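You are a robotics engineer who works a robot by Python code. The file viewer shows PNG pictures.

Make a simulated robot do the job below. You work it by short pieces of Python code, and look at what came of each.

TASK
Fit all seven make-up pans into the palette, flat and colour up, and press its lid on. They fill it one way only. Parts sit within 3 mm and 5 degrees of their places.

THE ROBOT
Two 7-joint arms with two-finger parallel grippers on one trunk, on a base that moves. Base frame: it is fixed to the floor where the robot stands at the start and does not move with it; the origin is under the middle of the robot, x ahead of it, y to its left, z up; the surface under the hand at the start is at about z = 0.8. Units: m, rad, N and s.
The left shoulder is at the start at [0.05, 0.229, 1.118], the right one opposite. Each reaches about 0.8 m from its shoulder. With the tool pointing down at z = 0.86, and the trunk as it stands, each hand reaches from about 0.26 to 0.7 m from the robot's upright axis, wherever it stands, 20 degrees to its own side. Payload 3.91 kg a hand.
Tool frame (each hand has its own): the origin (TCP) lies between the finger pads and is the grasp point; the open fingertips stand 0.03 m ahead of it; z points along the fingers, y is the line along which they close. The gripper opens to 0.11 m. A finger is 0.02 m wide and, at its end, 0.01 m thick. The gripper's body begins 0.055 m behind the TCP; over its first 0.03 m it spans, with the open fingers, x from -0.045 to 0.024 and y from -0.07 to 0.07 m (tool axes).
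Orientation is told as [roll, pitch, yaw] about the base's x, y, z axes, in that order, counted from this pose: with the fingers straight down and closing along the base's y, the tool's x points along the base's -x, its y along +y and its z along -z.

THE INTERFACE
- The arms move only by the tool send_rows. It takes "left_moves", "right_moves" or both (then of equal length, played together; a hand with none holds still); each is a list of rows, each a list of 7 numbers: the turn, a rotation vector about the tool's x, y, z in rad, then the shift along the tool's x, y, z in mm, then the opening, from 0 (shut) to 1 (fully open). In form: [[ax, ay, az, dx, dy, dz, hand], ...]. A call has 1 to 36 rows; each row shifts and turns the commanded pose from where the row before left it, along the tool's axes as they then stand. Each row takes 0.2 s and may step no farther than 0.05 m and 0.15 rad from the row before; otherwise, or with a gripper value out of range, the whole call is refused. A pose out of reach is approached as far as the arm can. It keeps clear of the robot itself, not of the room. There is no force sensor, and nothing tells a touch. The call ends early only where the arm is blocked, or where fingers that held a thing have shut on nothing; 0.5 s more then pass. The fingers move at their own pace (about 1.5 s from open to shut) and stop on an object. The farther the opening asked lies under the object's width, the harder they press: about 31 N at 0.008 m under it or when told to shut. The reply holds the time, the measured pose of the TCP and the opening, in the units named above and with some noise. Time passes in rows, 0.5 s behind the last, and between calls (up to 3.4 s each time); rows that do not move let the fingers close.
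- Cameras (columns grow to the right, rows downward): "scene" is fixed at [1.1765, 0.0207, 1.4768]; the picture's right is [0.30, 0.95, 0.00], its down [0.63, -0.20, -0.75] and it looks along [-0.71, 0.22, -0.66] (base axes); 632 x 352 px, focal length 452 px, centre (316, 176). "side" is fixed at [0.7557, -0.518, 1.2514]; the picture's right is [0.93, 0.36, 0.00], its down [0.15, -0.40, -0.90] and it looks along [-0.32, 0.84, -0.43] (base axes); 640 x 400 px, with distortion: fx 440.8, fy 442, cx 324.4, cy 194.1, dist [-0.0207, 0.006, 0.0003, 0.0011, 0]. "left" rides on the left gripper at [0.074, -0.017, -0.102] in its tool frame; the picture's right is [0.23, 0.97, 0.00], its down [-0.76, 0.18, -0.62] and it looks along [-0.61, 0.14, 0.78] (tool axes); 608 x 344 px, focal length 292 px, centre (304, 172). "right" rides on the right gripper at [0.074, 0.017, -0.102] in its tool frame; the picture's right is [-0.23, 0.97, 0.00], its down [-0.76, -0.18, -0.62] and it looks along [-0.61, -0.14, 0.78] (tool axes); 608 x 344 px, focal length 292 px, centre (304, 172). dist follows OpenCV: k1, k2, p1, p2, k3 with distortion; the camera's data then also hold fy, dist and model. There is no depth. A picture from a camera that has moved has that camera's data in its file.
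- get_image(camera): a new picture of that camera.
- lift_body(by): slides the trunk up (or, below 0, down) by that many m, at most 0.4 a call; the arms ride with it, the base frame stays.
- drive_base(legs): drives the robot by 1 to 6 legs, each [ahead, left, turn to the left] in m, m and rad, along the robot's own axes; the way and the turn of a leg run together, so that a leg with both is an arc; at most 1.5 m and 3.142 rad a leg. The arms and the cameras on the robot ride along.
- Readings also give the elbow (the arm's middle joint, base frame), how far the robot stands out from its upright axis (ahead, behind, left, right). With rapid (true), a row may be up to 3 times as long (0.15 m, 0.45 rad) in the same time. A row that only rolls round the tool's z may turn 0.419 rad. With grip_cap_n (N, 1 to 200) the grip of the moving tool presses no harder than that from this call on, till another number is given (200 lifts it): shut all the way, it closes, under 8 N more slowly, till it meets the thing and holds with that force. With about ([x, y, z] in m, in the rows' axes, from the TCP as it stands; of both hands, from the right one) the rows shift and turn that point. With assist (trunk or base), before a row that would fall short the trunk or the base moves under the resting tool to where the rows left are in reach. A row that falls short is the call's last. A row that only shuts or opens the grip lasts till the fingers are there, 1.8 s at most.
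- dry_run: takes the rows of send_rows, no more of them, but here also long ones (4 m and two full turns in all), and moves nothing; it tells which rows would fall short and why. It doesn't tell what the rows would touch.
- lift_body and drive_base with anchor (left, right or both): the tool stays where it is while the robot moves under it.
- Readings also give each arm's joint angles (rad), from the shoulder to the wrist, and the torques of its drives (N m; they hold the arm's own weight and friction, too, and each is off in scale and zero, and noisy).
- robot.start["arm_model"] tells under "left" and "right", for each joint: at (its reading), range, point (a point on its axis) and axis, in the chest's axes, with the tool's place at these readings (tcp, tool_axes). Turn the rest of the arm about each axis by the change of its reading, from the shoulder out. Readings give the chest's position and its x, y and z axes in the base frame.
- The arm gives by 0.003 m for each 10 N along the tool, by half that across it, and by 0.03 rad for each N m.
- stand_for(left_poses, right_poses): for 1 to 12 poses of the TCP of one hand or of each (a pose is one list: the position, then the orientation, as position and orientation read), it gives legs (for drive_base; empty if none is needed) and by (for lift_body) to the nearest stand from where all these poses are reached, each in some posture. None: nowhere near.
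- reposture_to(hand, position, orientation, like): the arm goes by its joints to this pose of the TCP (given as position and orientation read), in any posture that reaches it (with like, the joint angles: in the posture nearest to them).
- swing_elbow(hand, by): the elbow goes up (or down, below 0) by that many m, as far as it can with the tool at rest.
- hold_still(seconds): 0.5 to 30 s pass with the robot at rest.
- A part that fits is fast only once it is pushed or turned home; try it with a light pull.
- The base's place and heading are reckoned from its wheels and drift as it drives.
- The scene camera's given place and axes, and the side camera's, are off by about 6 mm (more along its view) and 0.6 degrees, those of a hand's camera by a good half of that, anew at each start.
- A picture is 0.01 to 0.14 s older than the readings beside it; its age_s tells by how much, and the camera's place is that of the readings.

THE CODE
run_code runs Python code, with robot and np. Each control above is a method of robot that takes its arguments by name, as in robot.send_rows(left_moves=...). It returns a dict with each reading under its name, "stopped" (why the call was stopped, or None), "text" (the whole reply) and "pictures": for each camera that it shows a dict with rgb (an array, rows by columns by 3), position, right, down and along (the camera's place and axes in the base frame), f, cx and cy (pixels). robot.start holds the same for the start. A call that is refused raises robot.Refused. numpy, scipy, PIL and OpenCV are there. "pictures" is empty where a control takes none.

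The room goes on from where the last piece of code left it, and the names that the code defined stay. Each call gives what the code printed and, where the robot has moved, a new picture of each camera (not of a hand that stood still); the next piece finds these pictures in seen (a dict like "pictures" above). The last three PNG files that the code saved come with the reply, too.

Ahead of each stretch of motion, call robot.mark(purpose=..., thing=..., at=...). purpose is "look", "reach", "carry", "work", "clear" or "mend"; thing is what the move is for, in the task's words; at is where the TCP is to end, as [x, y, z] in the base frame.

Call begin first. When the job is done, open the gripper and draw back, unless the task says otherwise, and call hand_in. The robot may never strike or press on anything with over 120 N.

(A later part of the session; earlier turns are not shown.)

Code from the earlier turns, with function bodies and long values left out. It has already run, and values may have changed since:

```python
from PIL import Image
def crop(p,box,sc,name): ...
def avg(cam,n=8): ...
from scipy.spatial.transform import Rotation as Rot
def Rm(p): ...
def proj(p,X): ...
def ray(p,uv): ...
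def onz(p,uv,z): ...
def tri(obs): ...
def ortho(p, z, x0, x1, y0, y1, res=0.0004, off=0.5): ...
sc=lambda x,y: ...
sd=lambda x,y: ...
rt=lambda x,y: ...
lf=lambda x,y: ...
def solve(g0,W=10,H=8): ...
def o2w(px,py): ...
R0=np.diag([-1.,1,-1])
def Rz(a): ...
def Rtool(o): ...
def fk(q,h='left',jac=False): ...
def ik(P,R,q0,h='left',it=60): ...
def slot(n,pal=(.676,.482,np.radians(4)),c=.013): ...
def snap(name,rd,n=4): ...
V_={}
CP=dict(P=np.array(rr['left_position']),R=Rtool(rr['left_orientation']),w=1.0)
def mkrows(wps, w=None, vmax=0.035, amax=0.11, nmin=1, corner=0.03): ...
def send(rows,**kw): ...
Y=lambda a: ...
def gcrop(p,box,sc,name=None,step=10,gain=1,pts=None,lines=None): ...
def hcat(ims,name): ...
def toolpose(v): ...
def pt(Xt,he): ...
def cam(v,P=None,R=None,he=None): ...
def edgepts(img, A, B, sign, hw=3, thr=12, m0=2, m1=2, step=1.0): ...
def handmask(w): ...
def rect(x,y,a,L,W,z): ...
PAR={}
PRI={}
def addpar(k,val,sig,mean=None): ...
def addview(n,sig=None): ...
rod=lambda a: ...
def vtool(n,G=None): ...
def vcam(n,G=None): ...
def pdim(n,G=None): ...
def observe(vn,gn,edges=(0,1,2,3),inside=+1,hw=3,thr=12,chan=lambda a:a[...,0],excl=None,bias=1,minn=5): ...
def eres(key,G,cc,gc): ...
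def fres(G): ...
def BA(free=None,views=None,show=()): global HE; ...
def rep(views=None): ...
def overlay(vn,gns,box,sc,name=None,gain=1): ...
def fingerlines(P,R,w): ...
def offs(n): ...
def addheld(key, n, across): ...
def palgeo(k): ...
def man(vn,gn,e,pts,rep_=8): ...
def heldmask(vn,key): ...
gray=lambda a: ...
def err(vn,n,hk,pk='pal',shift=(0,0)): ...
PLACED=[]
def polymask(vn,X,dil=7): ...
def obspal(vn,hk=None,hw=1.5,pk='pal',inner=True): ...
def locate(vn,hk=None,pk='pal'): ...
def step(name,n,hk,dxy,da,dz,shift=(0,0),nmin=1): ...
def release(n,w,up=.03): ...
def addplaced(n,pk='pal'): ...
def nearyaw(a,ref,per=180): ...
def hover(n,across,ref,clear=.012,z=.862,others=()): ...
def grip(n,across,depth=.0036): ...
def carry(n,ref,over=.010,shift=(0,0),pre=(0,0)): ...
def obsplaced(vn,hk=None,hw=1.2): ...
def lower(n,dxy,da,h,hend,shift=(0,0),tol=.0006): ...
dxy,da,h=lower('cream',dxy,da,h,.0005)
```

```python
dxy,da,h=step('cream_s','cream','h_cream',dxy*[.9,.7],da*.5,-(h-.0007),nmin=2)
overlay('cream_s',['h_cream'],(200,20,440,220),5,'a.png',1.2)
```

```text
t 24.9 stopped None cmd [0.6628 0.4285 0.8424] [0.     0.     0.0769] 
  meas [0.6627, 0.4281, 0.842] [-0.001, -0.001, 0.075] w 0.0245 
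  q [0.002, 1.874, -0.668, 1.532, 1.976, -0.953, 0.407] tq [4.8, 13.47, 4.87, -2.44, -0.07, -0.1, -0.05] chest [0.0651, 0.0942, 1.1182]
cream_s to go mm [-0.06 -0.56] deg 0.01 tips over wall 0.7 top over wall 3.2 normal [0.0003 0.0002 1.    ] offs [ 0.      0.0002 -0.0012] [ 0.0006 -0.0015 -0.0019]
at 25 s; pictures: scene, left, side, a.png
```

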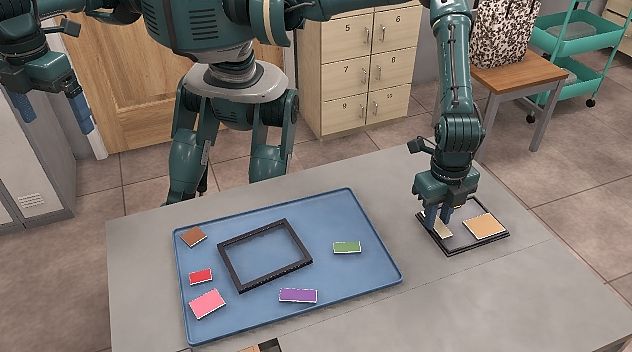

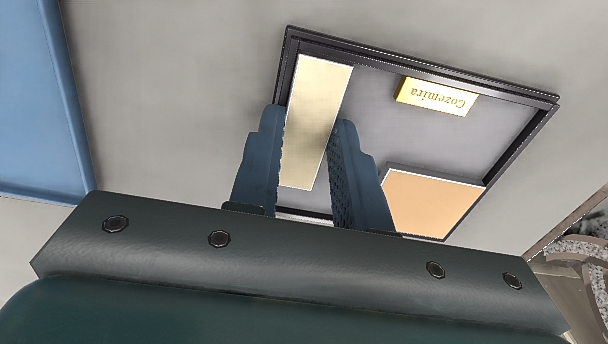

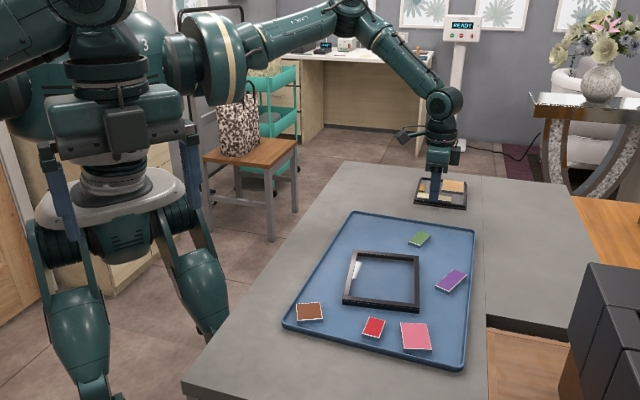

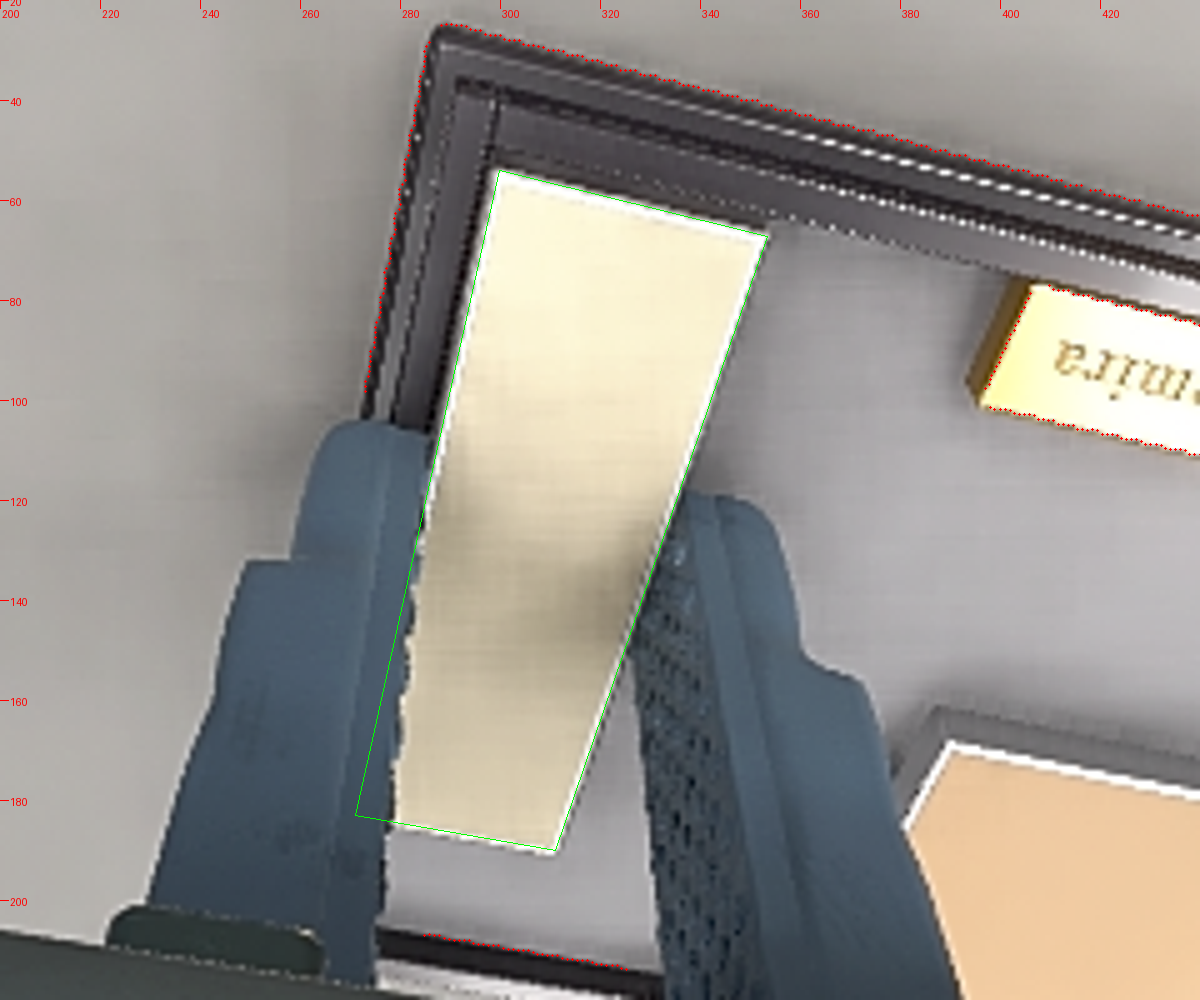

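```python
def release(n,w,snug=None,up=.03):
    if snug is not None: send(mkrows([(CP['P']+np.array(snug)/1000,CP['R'])]))
    robot.mark(purpose='clear',thing=n+' make-up pan',at=[*map(float,CP['P']+[0,0,up])])
    rows=[[0,0,0,0,0,0,w],[0,0,0,0,0,0,w]]+mkrows([(CP['P']+[0,0,up],CP['R'])],w=w,vmax=.025)
    rd=send(rows); vn=n+'_u'; snap(vn,rd); addview(vn); addplaced(n)
    for hw in(4,1.5):
        obspal(vn,None,hw,inner=hw<2); BA(['v_'+vn],[vn])
    for hw in(2,1.2):
        obsplaced(vn,hw=hw); BA(['v_'+vn,'p_'+n],[vn])
    BA(show=['he','cell','pal','pdim','pz','ztray','proud','v_'+vn]+['p_'+m for m in PLACED]); rep([vn])
    gcrop(V_[vn],(130,0,510,240),4,'a.png',20)
release('cream',.29,snug=(-.3,-.6,-.2))
```

```text
t 25.2 stopped None cmd [0.6625 0.4279 0.8422] [0.     0.     0.0769] 
  meas [0.6629, 0.4283, 0.8419] [-0.001, -0.001, 0.075] w 0.0245 
  q [0.0, 1.873, -0.667, 1.531, 1.976, -0.953, 0.405] tq [5.02, 13.82, 4.6, -2.2, 0.01, -0.03, 0.0] chest [0.0651, 0.0943, 1.1182]
t 27.3 stopped None cmd [0.6625 0.4279 0.8722] [0.     0.     0.0769] 
  meas [0.6634, 0.4281, 0.872] [-0.001, -0.001, 0.075] w 0.0331 
  q [0.051, 1.937, -0.686, 1.553, 2.023, -0.993, 0.387] tq [5.4, 13.9, 4.45, -2.24, 0.03, -0.09, -0.03] chest [0.065, 0.0942, 1.1182]
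he [ 1.75 -2.33 -1.21  4.39 -0.03  2.02] +- [0.25 0.17 0.43 0.79 0.85 0.75]
cell [12.96  1.46] +- [0.03 0.12]
pal [673.63 480.58  71.43] +- [0.17 0.16 0.99]
pdim [104.13 130.61   3.87   2.61] +- [0.17 0.2  0.08 0.08]
pz [810.22   6.     5.29  11.31] +- [0.38 0.11 0.17 0.25]
ztray [810.56] +- [0.41]
proud [1.26] +- [0.13]
v_cream_u [ 0.08  0.47 -0.42 -0.03  0.23 -0.53] +- [0.16 0.19 0.18 0.72 0.74 0.67]
p_tan [-0.63  0.53 -3.24] +- [0.09 0.12 2.47]
p_cream [0.02 0.06 0.96] +- [0.12 0.16 3.63]
('cream_u', 'pal_g', 0) 19 med 0.02 sd 0.14
('cream_u', 'pal_g', 1) 60 med -0.04 sd 0.22
('cream_u', 'pal_g', 2) 19 med 0.06 sd 0.15
('cream_u', 'pal_g', 3) 58 med 0.05 sd 0.23
('cream_u', 'pal_ot', 0) 157 med 0.13 sd 0.14
('cream_u', 'pal_ib', 0) 77 med 0.02 sd 0.09
('cream_u', 'pal_fb', 1) 238 med -0.08 sd 0.19
('cream_u', 'pal_ft', 2) 86 med 0.11 sd 0.20
('cream_u', 'pal_ot', 3) 76 med 0.18 sd 0.35
('cream_u', 'pal_ib', 3) 59 med 0.04 sd 0.17
('cream_u', 'p_tan', 0) 58 med -0.04 sd 0.11
('cream_u', 'p_tan', 1) 84 med -0.16 sd 0.20
('cream_u', 'p_tan', 3) 15 med -0.08 sd 0.23
('cream_u', 'p_cream', 0) 115 med 0.19 sd 0.19
('cream_u', 'p_cream', 1) 43 med 0.03 sd 0.21
('cream_u', 'p_cream', 2) 89 med 0.20 sd 0.15
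('cream_u', 'p_cream', 3) 32 med 0.04 sd 0.21
at 27 s; pictures: scene, left, side, a.png
```

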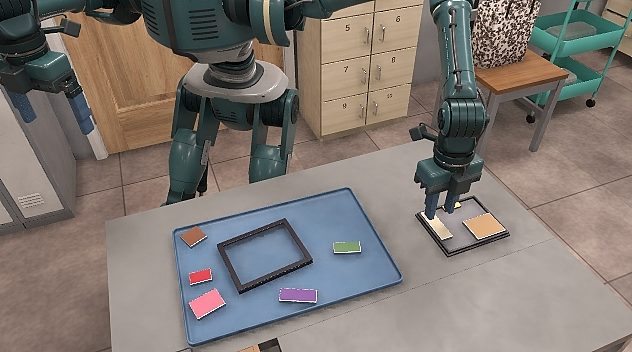

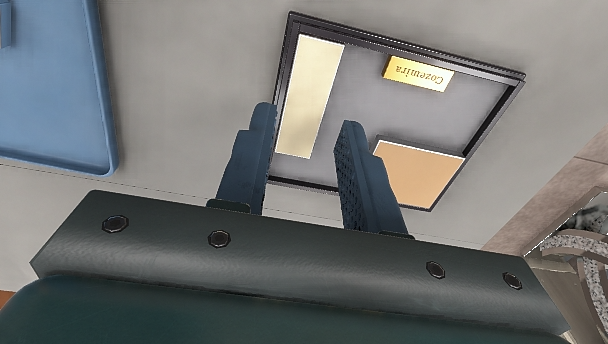

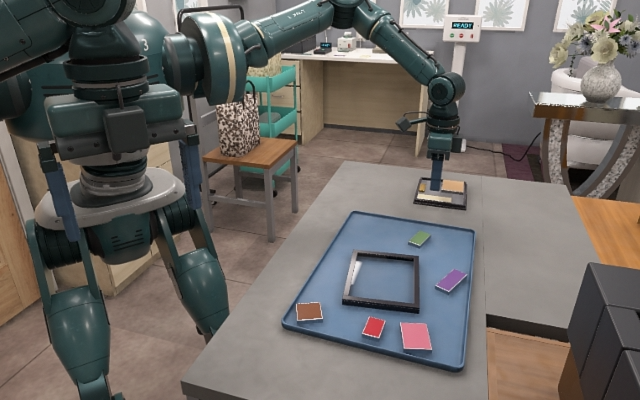

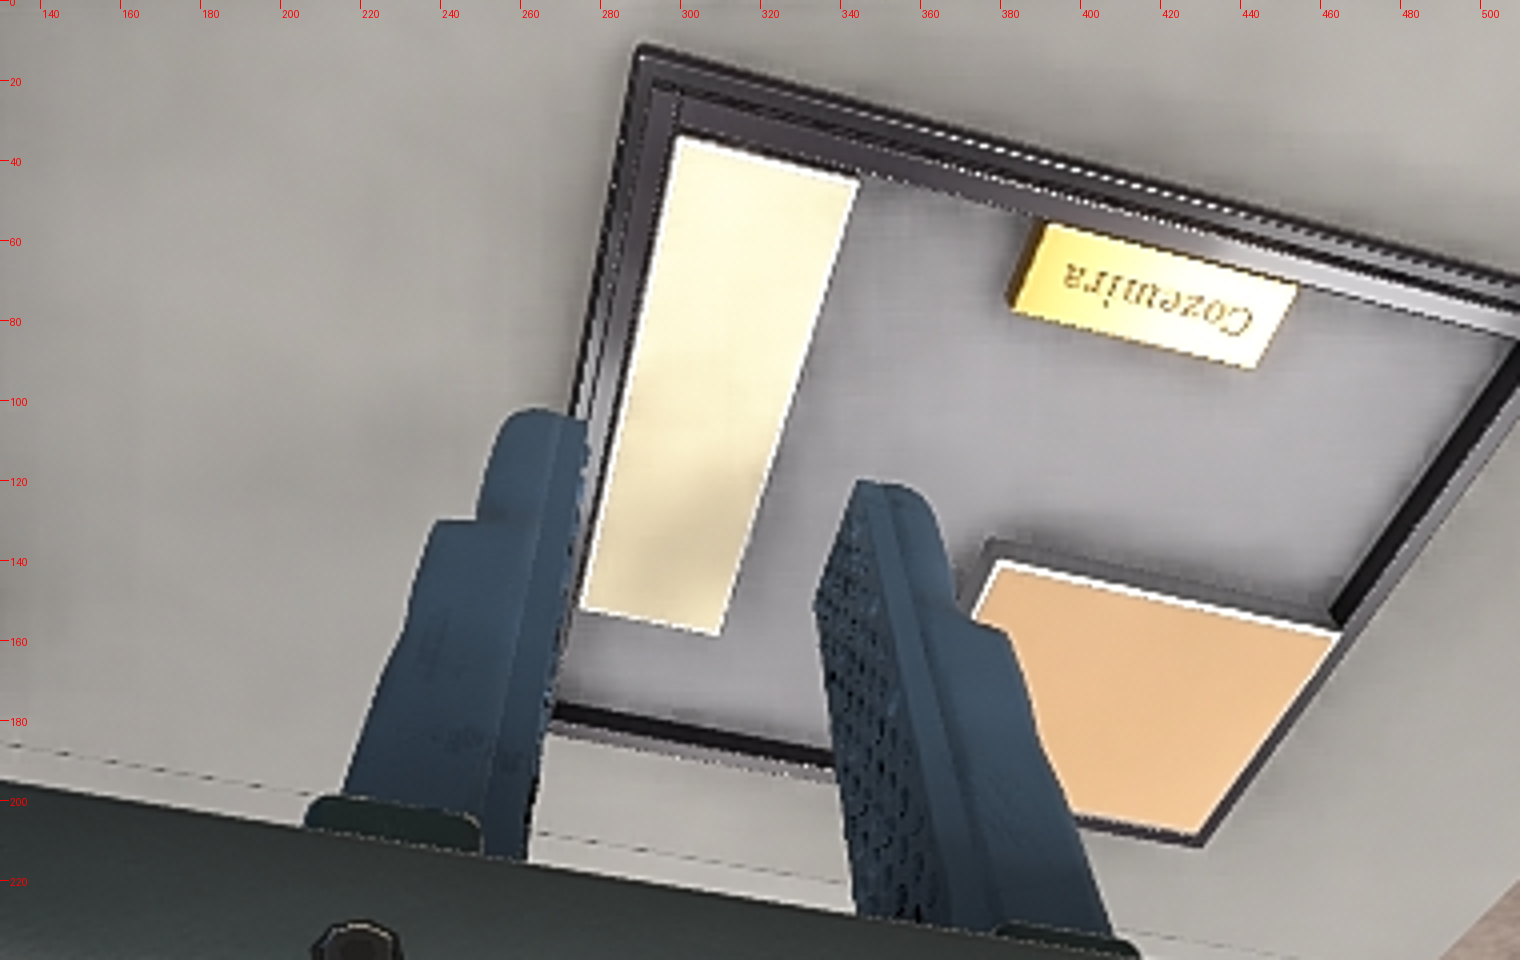

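```python
from PIL import ImageDraw
def fingers2d(x,y,ya,w,off=0):
    R=Rz(np.radians(ya))[:2,:2]; return [np.array([[.01+off,sy*w/2],[.01+off,sy*(w/2+.01)],[-.01+off,sy*(w/2+.01)],[-.01+off,sy*w/2],[.01+off,sy*w/2]])@R.T+[x,y] for sy in(-1,1)]
def oimg(vn,z,x0,x1,y0,y1,res,polys=(),gain=1):
    c=vcam(vn) if isinstance(vn,str) else vn
    im=Image.fromarray((255*(ortho(c,z,x0,x1,y0,y1,res)/255.)**(1/gain)).astype(np.uint8)); dr=ImageDraw.Draw(im)
    for L in polys: dr.line([((y1-q[1])/res,(x1-q[0])/res) for q in L],fill='lime')
    return im
x,y,a=PAR['t_purple']; pol=fingers2d(x,y,np.degrees(a)+90,.072)+fingers2d(x,y,np.degrees(a),.033)
hcat([oimg(v,.811,.69,.80,.06,.19,.00025,pol) for v in('v0','side','scene')],'a.png')
pol=[]
for n,w in(('pink',.048),('red',.035),('brown',.048)):
    x,y,a=PAR['t_'+n]; pol+=fingers2d(x,y,np.degrees(a),w)
x,y,a=PAR['t_brown']; pol+=fingers2d(x,y,np.degrees(a)+90,.048)
hcat([oimg(v,.811,.49,.77,-.09,.04,.00028,pol) for v in('right','side','scene')],'b.png')
oimg('cream_h',.811,.69,.80,.1,.26,.00025).save('c.png')
```

```text
at 27 s; pictures: a.png, b.png, c.png
```

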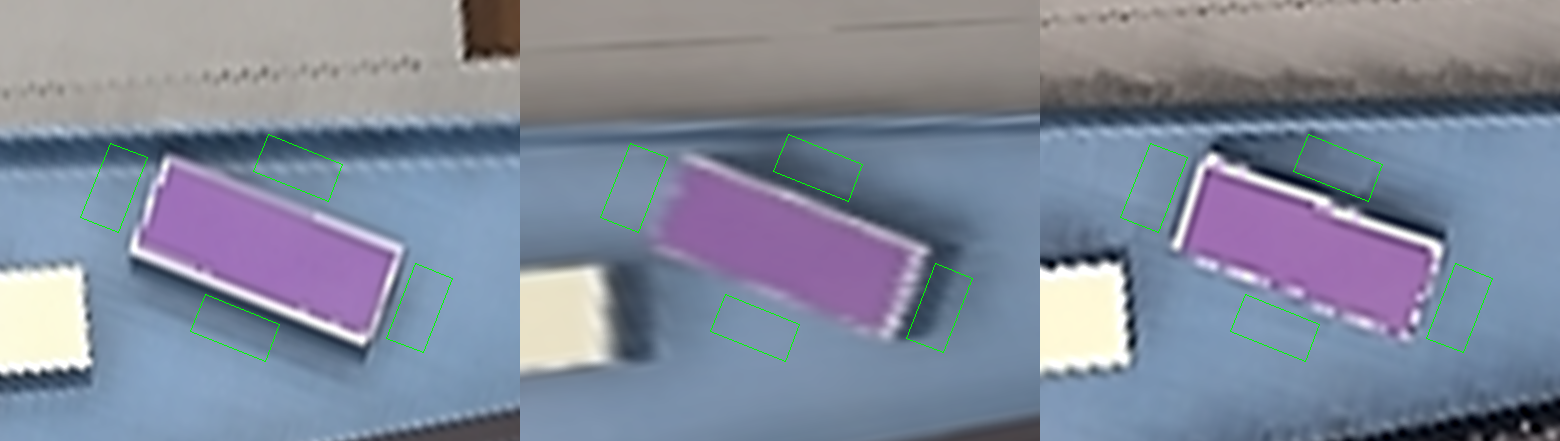

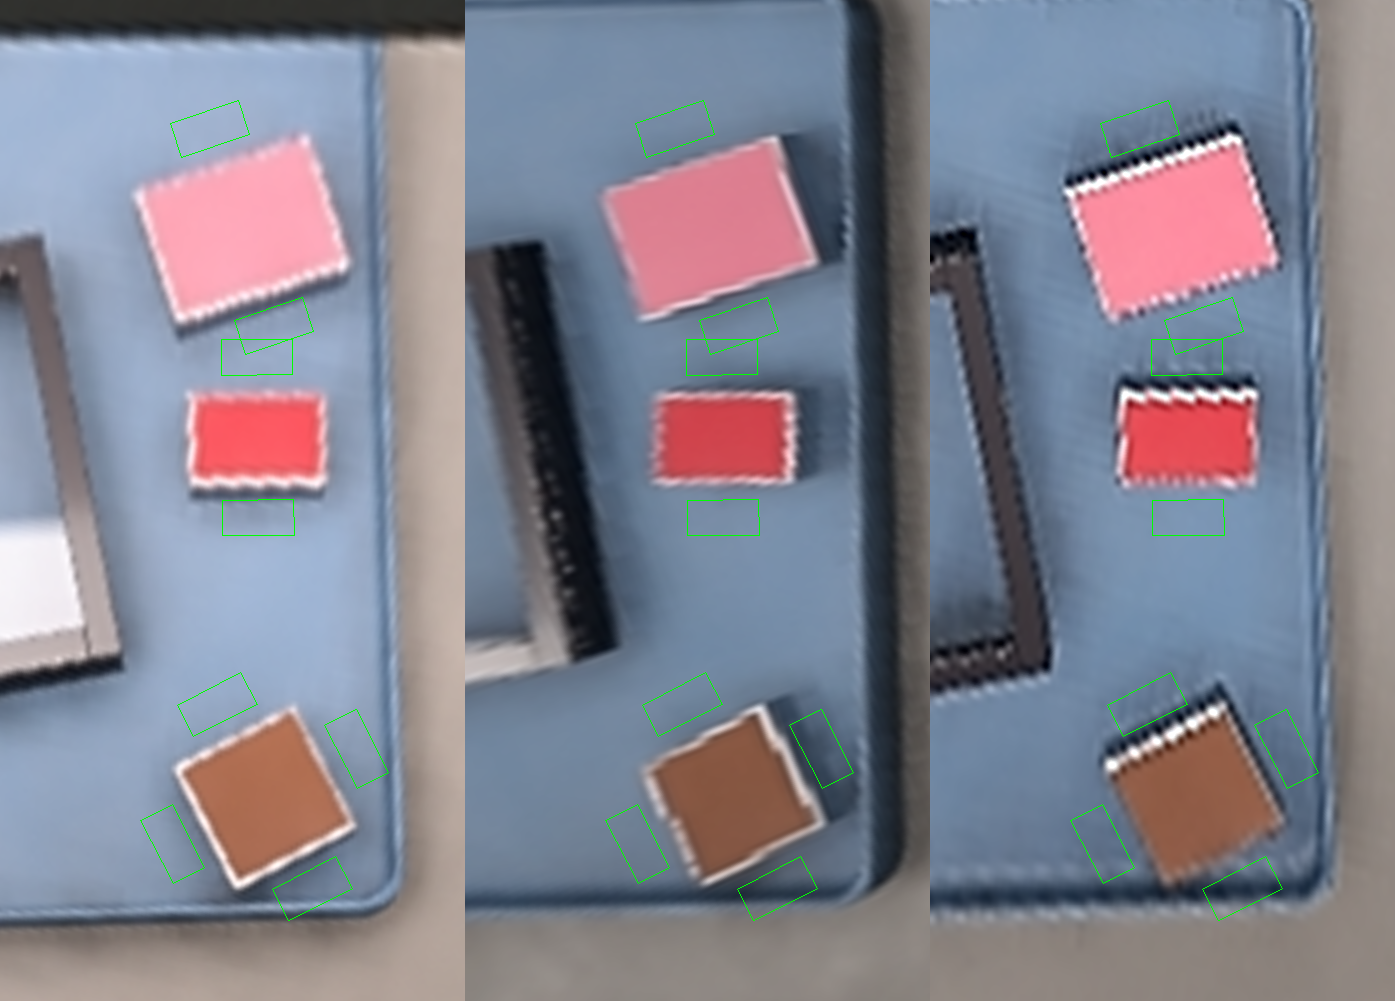

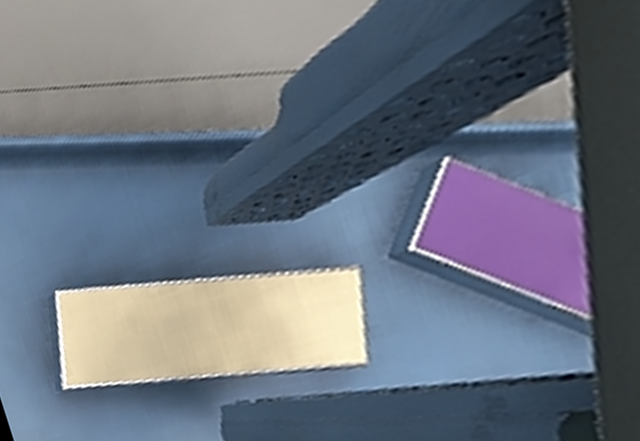

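```python
OFF={}
def hoverrows(n,across,ref,clear=.012,z=.862,off=0):
    x,y,a=PAR['t_'+n]; ya=nearyaw(np.degrees(a)+(0 if across==1 else 90),ref); w=(pdim(n)[across]+clear)/.11
    OFF[n]=off*np.array([np.cos(np.radians(ya)),np.sin(np.radians(ya))]); x,y=OFF[n]+[x,y]
    return x,y,mkrows([([*CP['P'][:2]*.85+.15*np.array([x,y]),.895],Rot.from_rotvec(.15*Rot.from_matrix(Y(ya)@CP['R'].T).as_rotvec()).as_matrix()@CP['R']),([x,y,.895],Y(ya)),([x,y,z],Y(ya))],w=w,corner=.04,vmax=.04,amax=.13)
def afterhover(n,rd,others):
    vn=n+'_h'; snap(vn,rd); addview(vn)
    for hw in(6,2):
        for m in (n,*others): observe(vn,'t_'+m,hw=hw)
        BA(['v_'+vn]+['t_'+m for m in (n,*others)],[vn,'v0','scene','side'])
    BA(show=['he','cell','ztray','pz','t_'+n,'v_'+vn]); print(offs(vn)); rep([vn])
    overlay(vn,['t_'+m for m in (n,*others)],(100,0,500,240),3,'a.png')
def hover(n,across,ref,clear=.012,z=.862,others=(),off=0):
    x,y,rows=hoverrows(n,across,ref,clear,z,off)
    txt=robot.dry_run(left_moves=rows)['text']; print(len(rows),txt); assert 'every row' in txt
    robot.mark(purpose='reach',thing=n+' make-up pan',at=[float(x),float(y),.838])
    afterhover(n,send(rows),others)
def grip(n,across,depth=.0036):
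    dP,dR=offs(n+'_h'); x,y,a=PAR['t_'+n]; x,y=OFF[n]+[x,y]; cur=np.degrees(Rot.from_matrix(CP['R']@R0).as_euler('xyz')[2])
    ya=nearyaw(np.degrees(a-dR[2]),cur,90); tg=np.array([x,y,PAR['ztray'][0]+.03-depth])-dP*[.7,.7,.5]
    rows=mkrows([(tg,Y(ya))],vmax=.02)+[[0,0,0,0,0,0,CP['w']],[0,0,0,0,0,0,0]]
    txt=robot.dry_run(left_moves=rows)['text']; assert 'every row' in txt,txt
    rd=send(rows,grip_cap_n=15); vn=n+'_g'; snap(vn,rd); addview(vn); addheld('h_'+n,n,across)
    P,R=vtool(vn); m,sg=PRI['h_'+n]; m[0]=(R.T@(np.r_[PAR['t_'+n][:2],P[2]]-P))[0]; m[2]=P[2]-PAR['ztray'][0]; sg[2]=.0008; sg[4]=.004; PAR['h_'+n]=m.copy()
    for hw in(5,2): observe(vn,'h_'+n,hw=hw); BA(['h_'+n],[vn],show=['h_'+n])
    rep([vn]); overlay(vn,['h_'+n],(200,30,420,210),5,'a.png')
for n,ac,ref in(('pink',1,-72),('red',1,-90),('brown',0,27)):
    x,y,rows=hoverrows(n,ac,ref,z=.837); print(n,robot.dry_run(left_moves=rows)['text'])
x,y,rows=hoverrows('purple',0,-21,z=.837); txt=robot.dry_run(left_moves=rows)['text']; print(txt)
if 'every row' in txt: hover('purple',0,-21,clear=.008,off=-.0025)
```

```text
pink every row is in reach
red every row is in reach
brown every row is in reach
every row is in reach
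12 every row is in reach
t 30.1 stopped None cmd [0.7357 0.1242 0.862 ] [ 0.      0.     -0.3759] 
  meas [0.7365, 0.1218, 0.8612] [-0.001, 0.002, -0.373] w 0.0714 
  q [-1.155, 2.407, 0.527, 1.232, 2.197, -1.028, 0.382] tq [13.9, 3.28, 4.08, -3.47, 0.01, 0.05, -0.05] chest [0.0657, 0.0945, 1.1167]
he [ 1.77 -2.36 -1.24  4.42 -0.15  2.16] +- [0.24 0.16 0.42 0.78 0.83 0.72]
cell [12.95  1.42] +- [0.03 0.11]
ztray [810.57] +- [0.4]
pz [810.25   6.     5.3   11.3 ] +- [0.38 0.11 0.17 0.25]
t_purple [  738.16   123.32 -1944.27] +- [0.29 0.25 3.51]
v_purple_h [-0.21 -0.05 -0.05  0.03  0.07 -0.02] +- [0.27 0.25 0.27 0.8  0.8  0.8 ]
(array([ 0.0014, -0.0017, -0.0007]), array([-0.0008,  0.0018,  0.0026]))
('purple_h', 't_purple', 0) 101 med -0.13 sd 0.20
('purple_h', 't_purple', 1) 35 med 0.04 sd 0.16
('purple_h', 't_purple', 2) 110 med -0.06 sd 0.20
('purple_h', 't_purple', 3) 36 med 0.05 sd 0.24
at 30 s; pictures: scene, left, side, a.png
```

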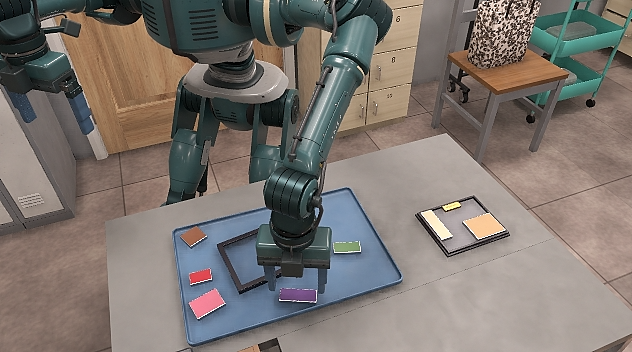

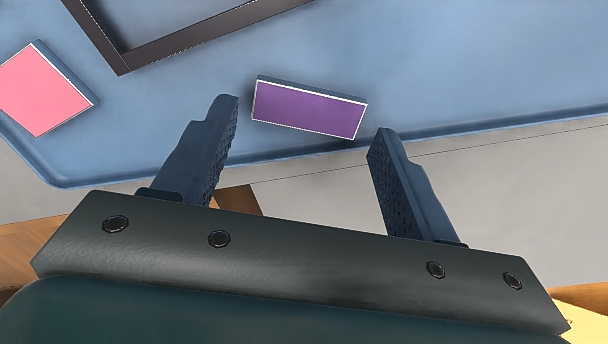

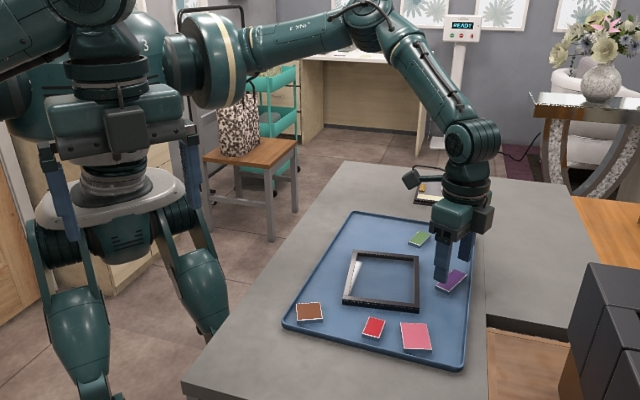

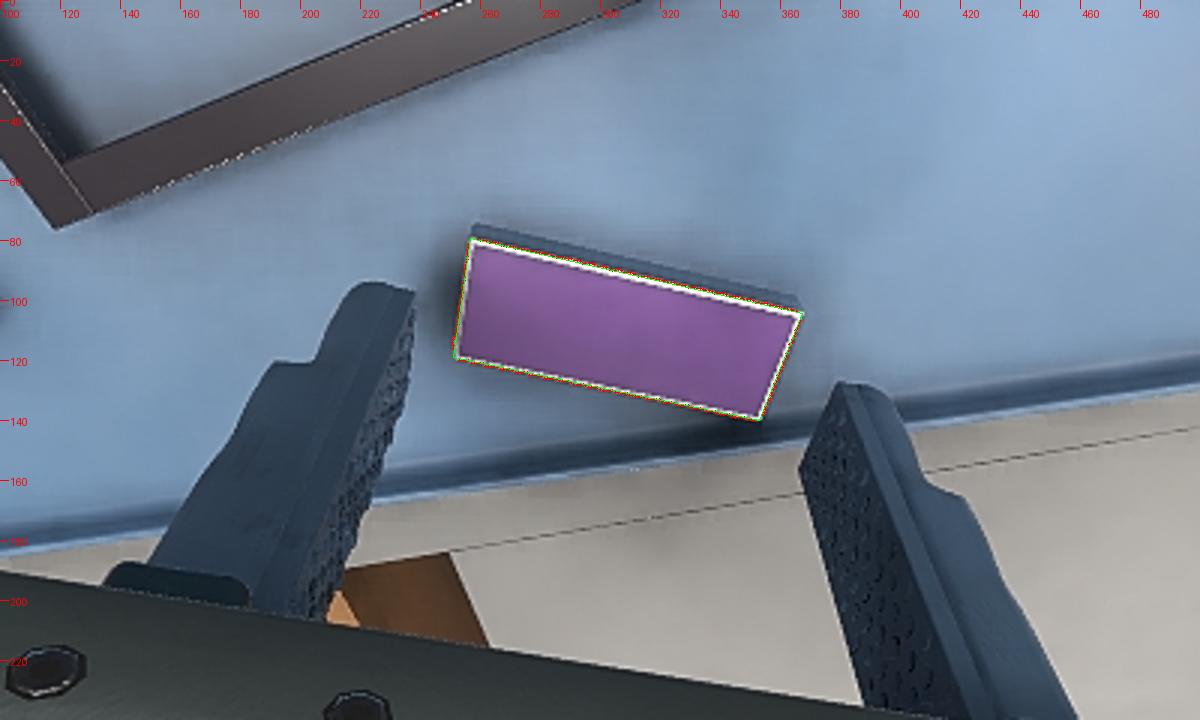

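```python
grip('purple',0,depth=.0034)
```

```text
t 32.0 stopped None cmd [0.7349 0.1254 0.8375] [ 0.      0.     -0.3761] 
  meas [0.7358, 0.125, 0.8378] [-0.002, 0.001, -0.374] w 0.0638 
  q [-1.162, 2.489, 0.367, 1.222, 2.363, -0.909, 0.305] tq [14.68, 3.0, 3.1, -3.59, 0.0, -0.07, 0.0] chest [0.0667, 0.0943, 1.1193]
h_purple [-3.17  0.   26.01  0.27 -1.51 -1.27] +- [0.34 1.   0.57 3.79 3.85 3.72]
h_purple [-3.17  0.   26.02  0.25 -1.5  -1.25] +- [0.34 1.   0.57 3.79 3.85 3.71]
('purple_g', 'h_purple', 1) 112 med -0.15 sd 0.21
('purple_g', 'h_purple', 3) 116 med -0.14 sd 0.20
at 32 s; pictures: scene, left, side, a.png
```

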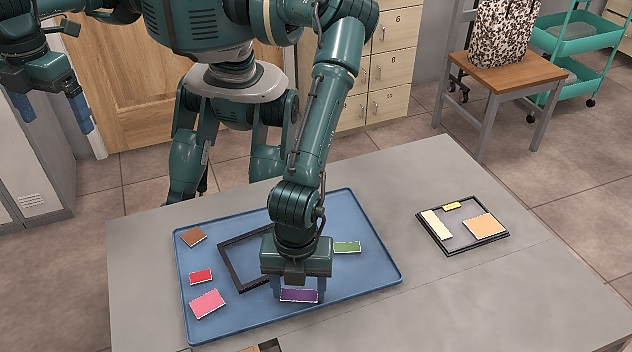

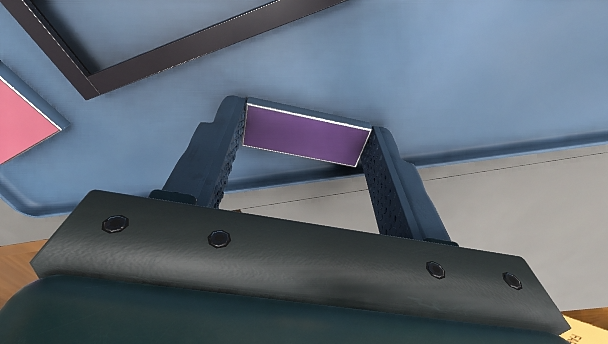

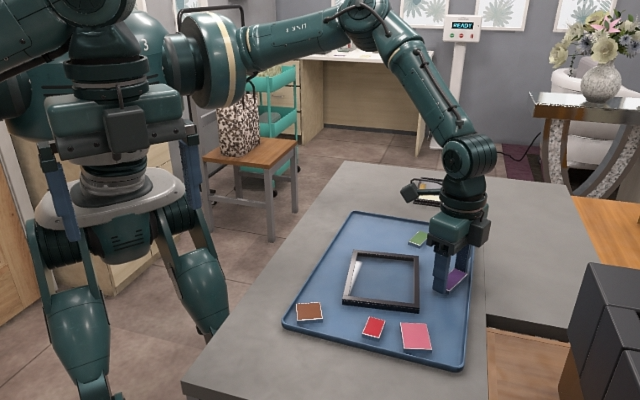

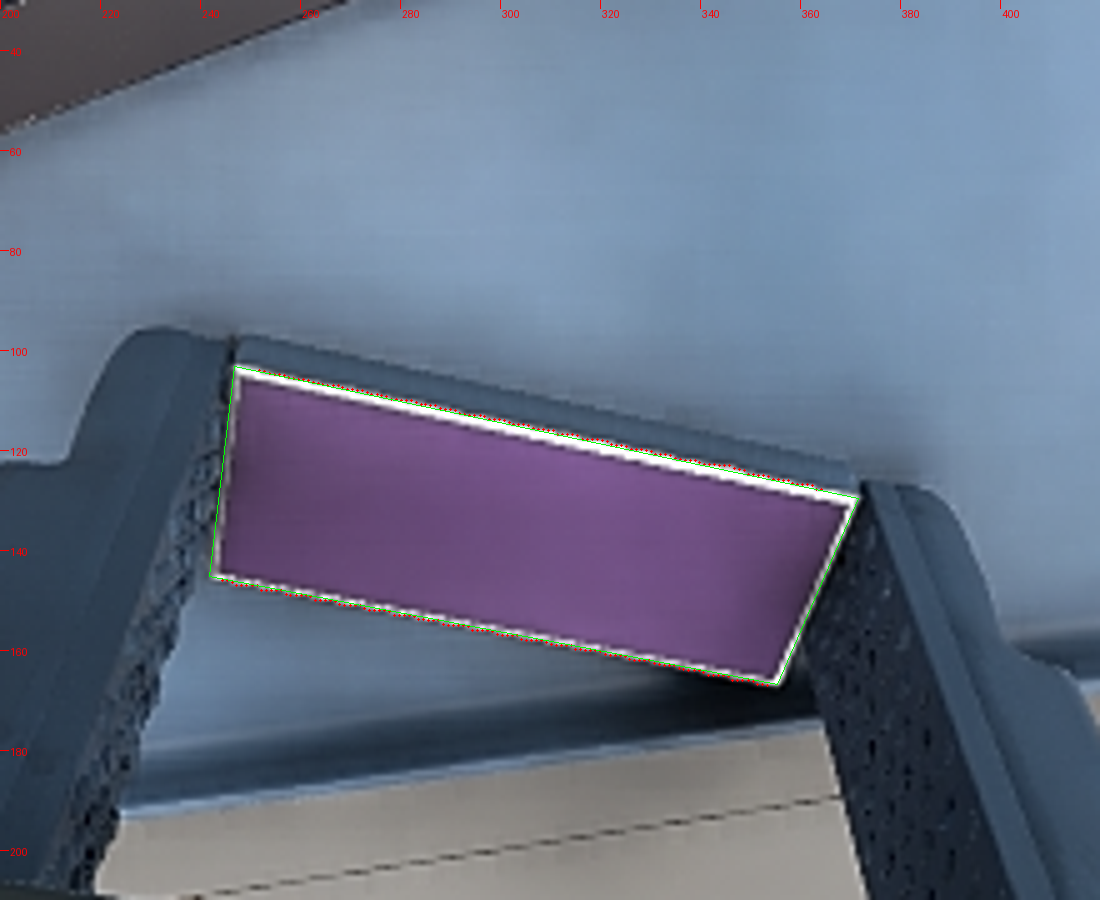

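```python
def obsnomask(vn,gn,edges,hw=1.5):
    global handmask
    hm=handmask; handmask=lambda w:np.zeros((344,608),np.uint8)
    try: observe(vn,gn,edges,hw=hw)
    finally: handmask=hm
obsnomask('purple_g','h_purple',(0,2)); BA(['h_purple'],['purple_g'],show=['h_purple']); rep(['purple_g'])
dxy,da,h=carry('purple',4,over=.009,shift=(0,.2))
```

```text
h_purple [-3.46  0.2  26.51  0.43 -2.34 -1.51] +- [0.16 0.07 0.24 3.73 3.71 3.48]
('purple_g', 'h_purple', 1) 112 med -0.23 sd 0.21
('purple_g', 'h_purple', 3) 116 med -0.19 sd 0.20
('purple_g', 'h_purple', 0) 37 med 0.06 sd 0.13
('purple_g', 'h_purple', 2) 39 med 0.04 sd 0.31
4.017129471130765 15 every row is in reach
t 35.4 stopped None cmd [0.7113 0.4506 0.8493] [0.     0.     0.0701] 
  meas [0.712, 0.4504, 0.8493] [0.0, 0.001, 0.07] w 0.0637 
  q [-0.358, 1.796, -0.253, 1.239, 2.021, -1.084, 0.244] tq [6.82, 13.68, 4.32, -2.48, 0.0, -0.06, -0.01] chest [0.0667, 0.0943, 1.1193]
he [ 1.77 -2.3  -1.29  4.09  0.1   2.04] +- [0.22 0.15 0.39 0.74 0.8  0.7 ]
cell [12.95  1.42] +- [0.03 0.1 ]
pal [673.68 480.6   71.45] +- [0.16 0.15 0.93]
pdim [104.17 130.62   3.9    2.6 ] +- [0.16 0.19 0.08 0.08]
pz [810.3    6.     5.36  11.28] +- [0.35 0.11 0.17 0.25]
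proud [1.29] +- [0.12]
h_purple [-3.43  0.21 26.5   0.42 -2.33 -1.4 ] +- [0.22 0.1  0.38 3.73 3.73 3.53]
v_purple_p [-0.53  0.21 -0.73 -0.53  0.43 -0.26] +- [0.17 0.17 0.17 0.76 0.75 0.73]
('purple_p', 'pal_ot', 0) 222 med 0.09 sd 0.19
('purple_p', 'pal_ib', 0) 110 med 0.05 sd 0.14
('purple_p', 'pal_ft', 2) 90 med -0.09 sd 0.25
('purple_p', 'pal_ot', 3) 18 med 0.29 sd 0.22
('purple_p', 'p_tan', 0) 87 med -0.11 sd 0.11
('purple_p', 'p_tan', 1) 104 med -0.10 sd 0.19
('purple_p', 'p_tan', 2) 47 med 0.00 sd 0.15
('purple_p', 'p_tan', 3) 21 med -0.02 sd 0.20
('purple_p', 'p_cream', 0) 104 med 0.28 sd 0.23
('purple_p', 'p_cream', 2) 74 med 0.11 sd 0.33
purple_p to go mm [ 0.55 -0.13] deg -0.01 tips over wall 7.6 top over wall 11.1 normal [-0.0005  0.001   1.    ] offs [-0.0004  0.0003 -0.0013] [-0.0008  0.0018  0.0001]
at 35 s; pictures: scene, left, side, a.png
```

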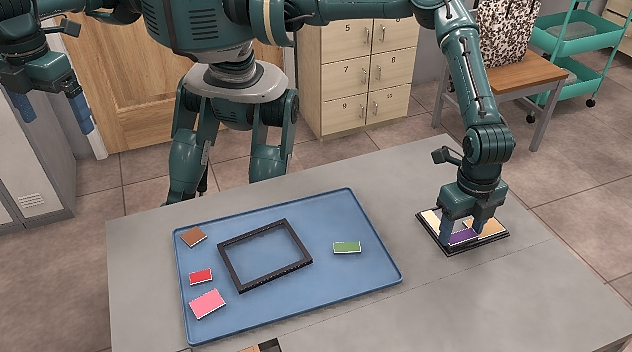

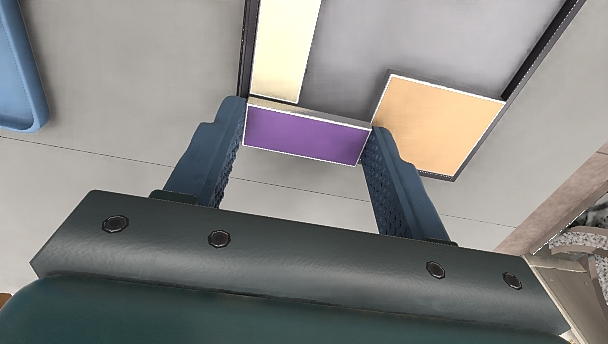

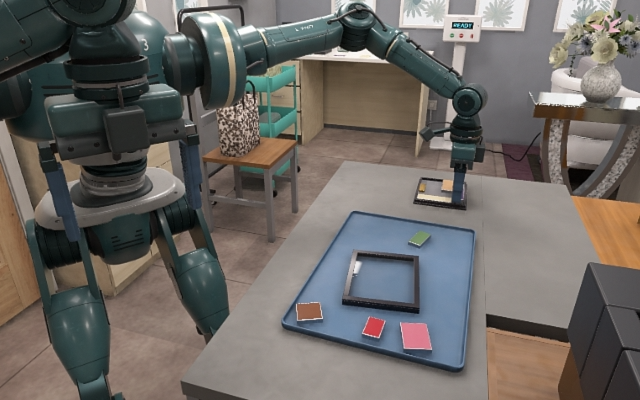

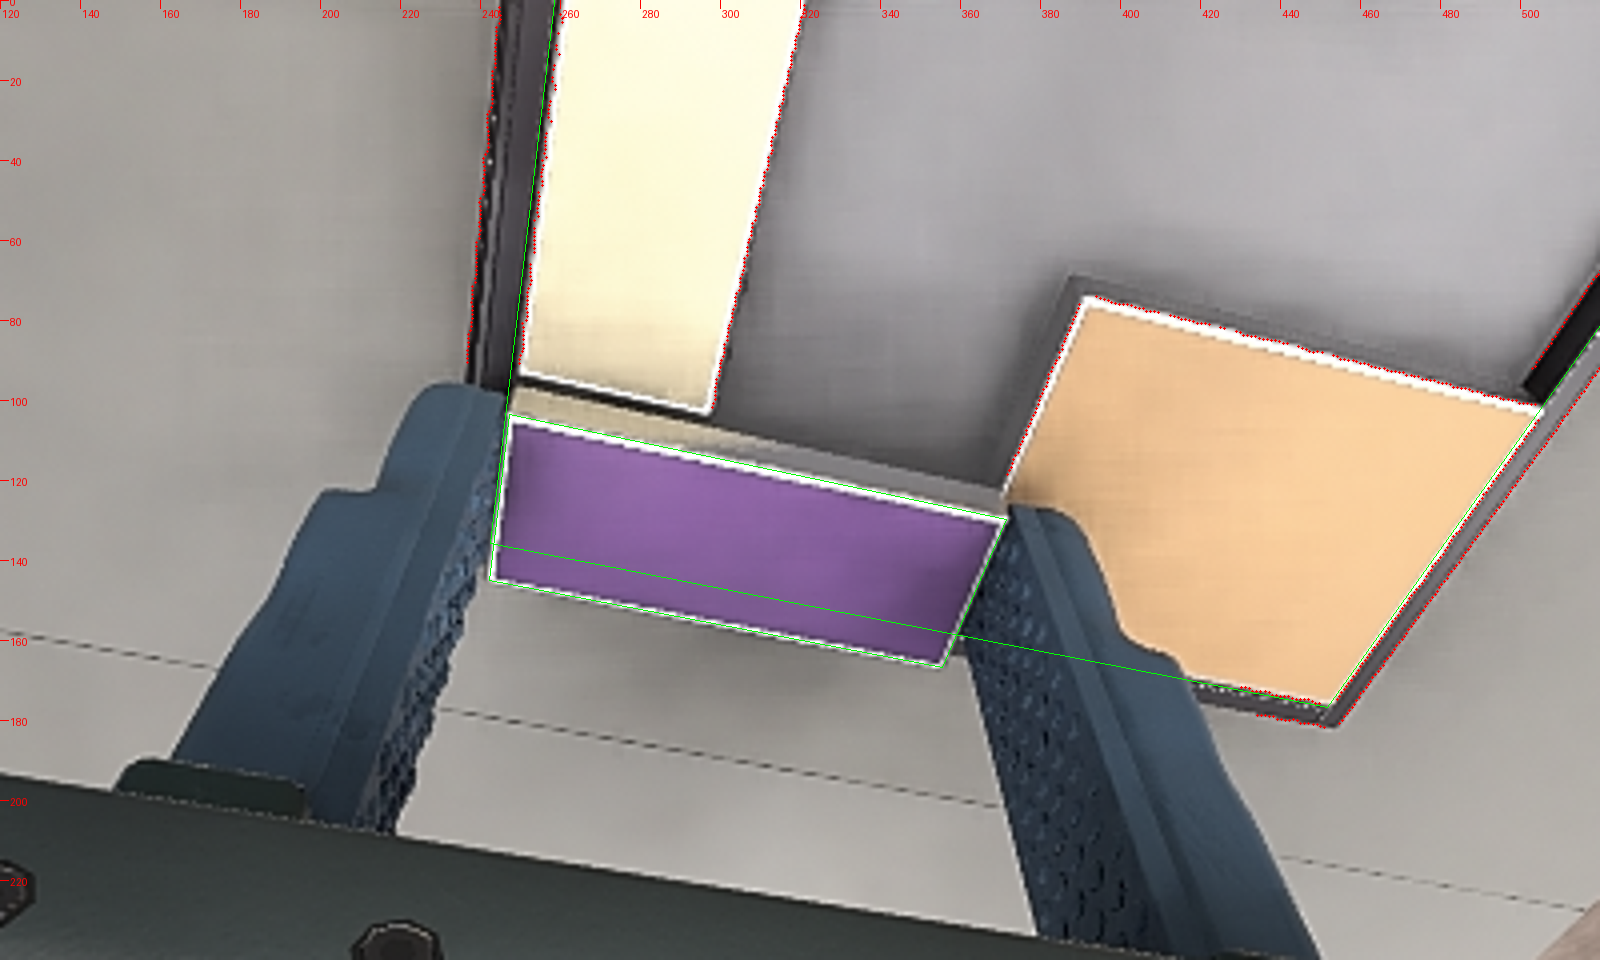

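```python
def locate(vn,hk=None,pk='pal'):
    for hw in(4,1.5):
        obspal(vn,hk,hw,pk,inner=hw<2); BA(['v_'+vn],[vn])
    obsplaced(vn,hk); BA(['v_'+vn],[vn])
dxy,da,h=step('purple_s','purple','h_purple',np.array([.0002,-.0001]),0,-(h-.0023),shift=(0,.2),nmin=3)
overlay('purple_s',['h_purple'],(200,50,460,220),5,'a.png',1.2)
```

```text
t 36.2 stopped None cmd [0.7115 0.4505 0.8439] [0.     0.     0.0701] 
  meas [0.712, 0.4503, 0.8446] [0.0, 0.001, 0.07] w 0.0637 
  q [-0.387, 1.785, -0.222, 1.232, 2.011, -1.084, 0.244] tq [5.94, 13.38, 4.8, -2.74, -0.05, 0.01, -0.04] chest [0.0667, 0.0944, 1.1193]
purple_s to go mm [-0.36  0.13] deg -0.01 tips over wall 4.5 top over wall 8.0 normal [-0.0001  0.0016  1.    ] offs [0.0003 0.0002 0.0009] [-0.0014  0.0022  0.0002]
at 36 s; pictures: scene, left, side, a.png
```

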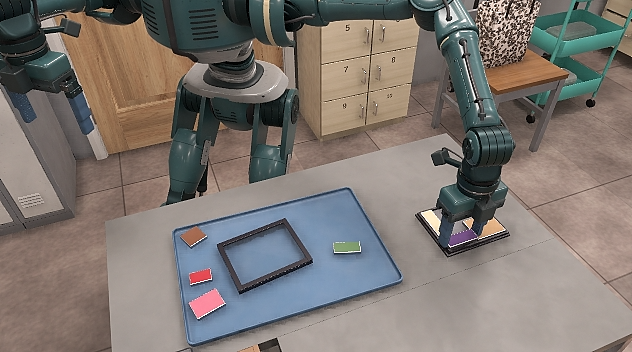

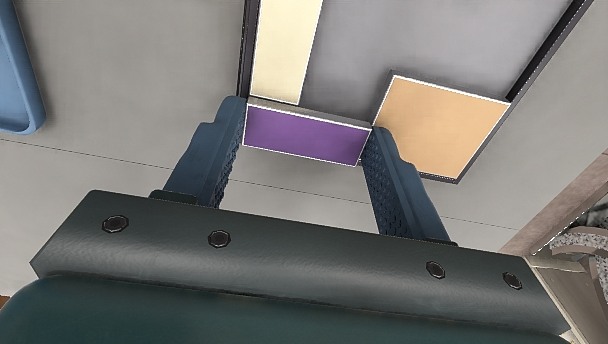

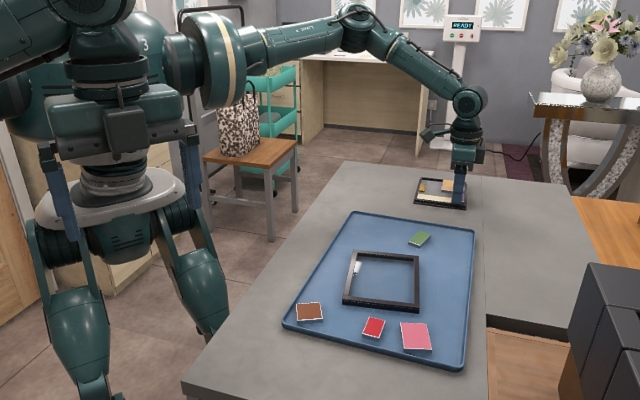

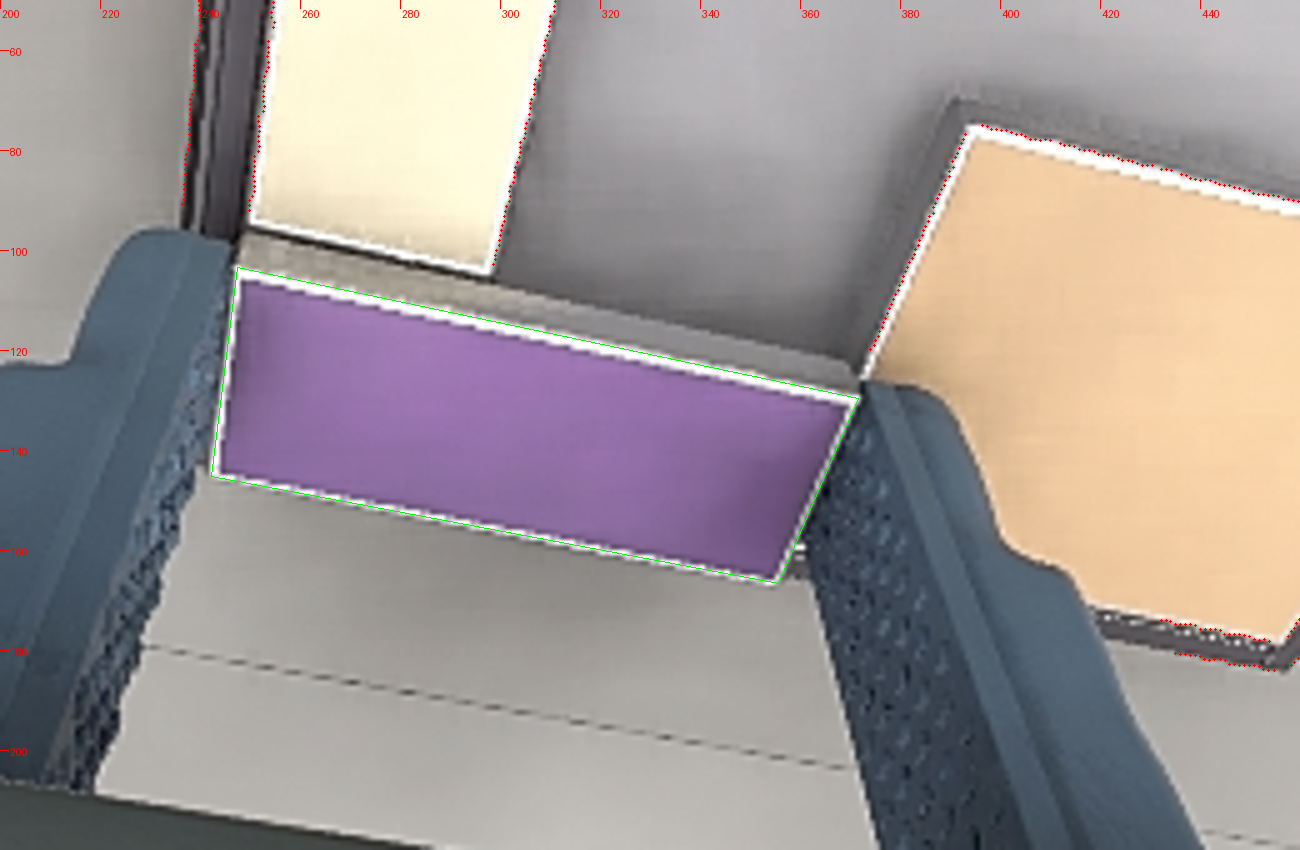

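```python
dxy,da,h=step('purple_t','purple','h_purple',np.array([-.0002,0]),0,-(h-.0024),shift=(0,.2),nmin=2)
overlay('purple_t',['h_purple'],(200,50,460,220),5,'a.png',1.2)
```

```text
t 36.7 stopped None cmd [0.7113 0.4505 0.8418] [0.     0.     0.0701] 
  meas [0.7116, 0.4505, 0.8434] [0.0, 0.001, 0.072] w 0.0637 
  q [-0.382, 1.784, -0.23, 1.237, 2.009, -1.079, 0.248] tq [6.05, 13.61, 4.38, -1.69, 0.12, 0.02, 0.05] chest [0.0667, 0.0944, 1.1193]
purple_t to go mm [0.38 0.26] deg -0.06 tips over wall 2.8 top over wall 6.3 normal [-0.0015  0.001   1.    ] offs [-0.0003  0.      0.0013] [-0.0007  0.0008  0.0009]
at 37 s; pictures: scene, side, a.png
```

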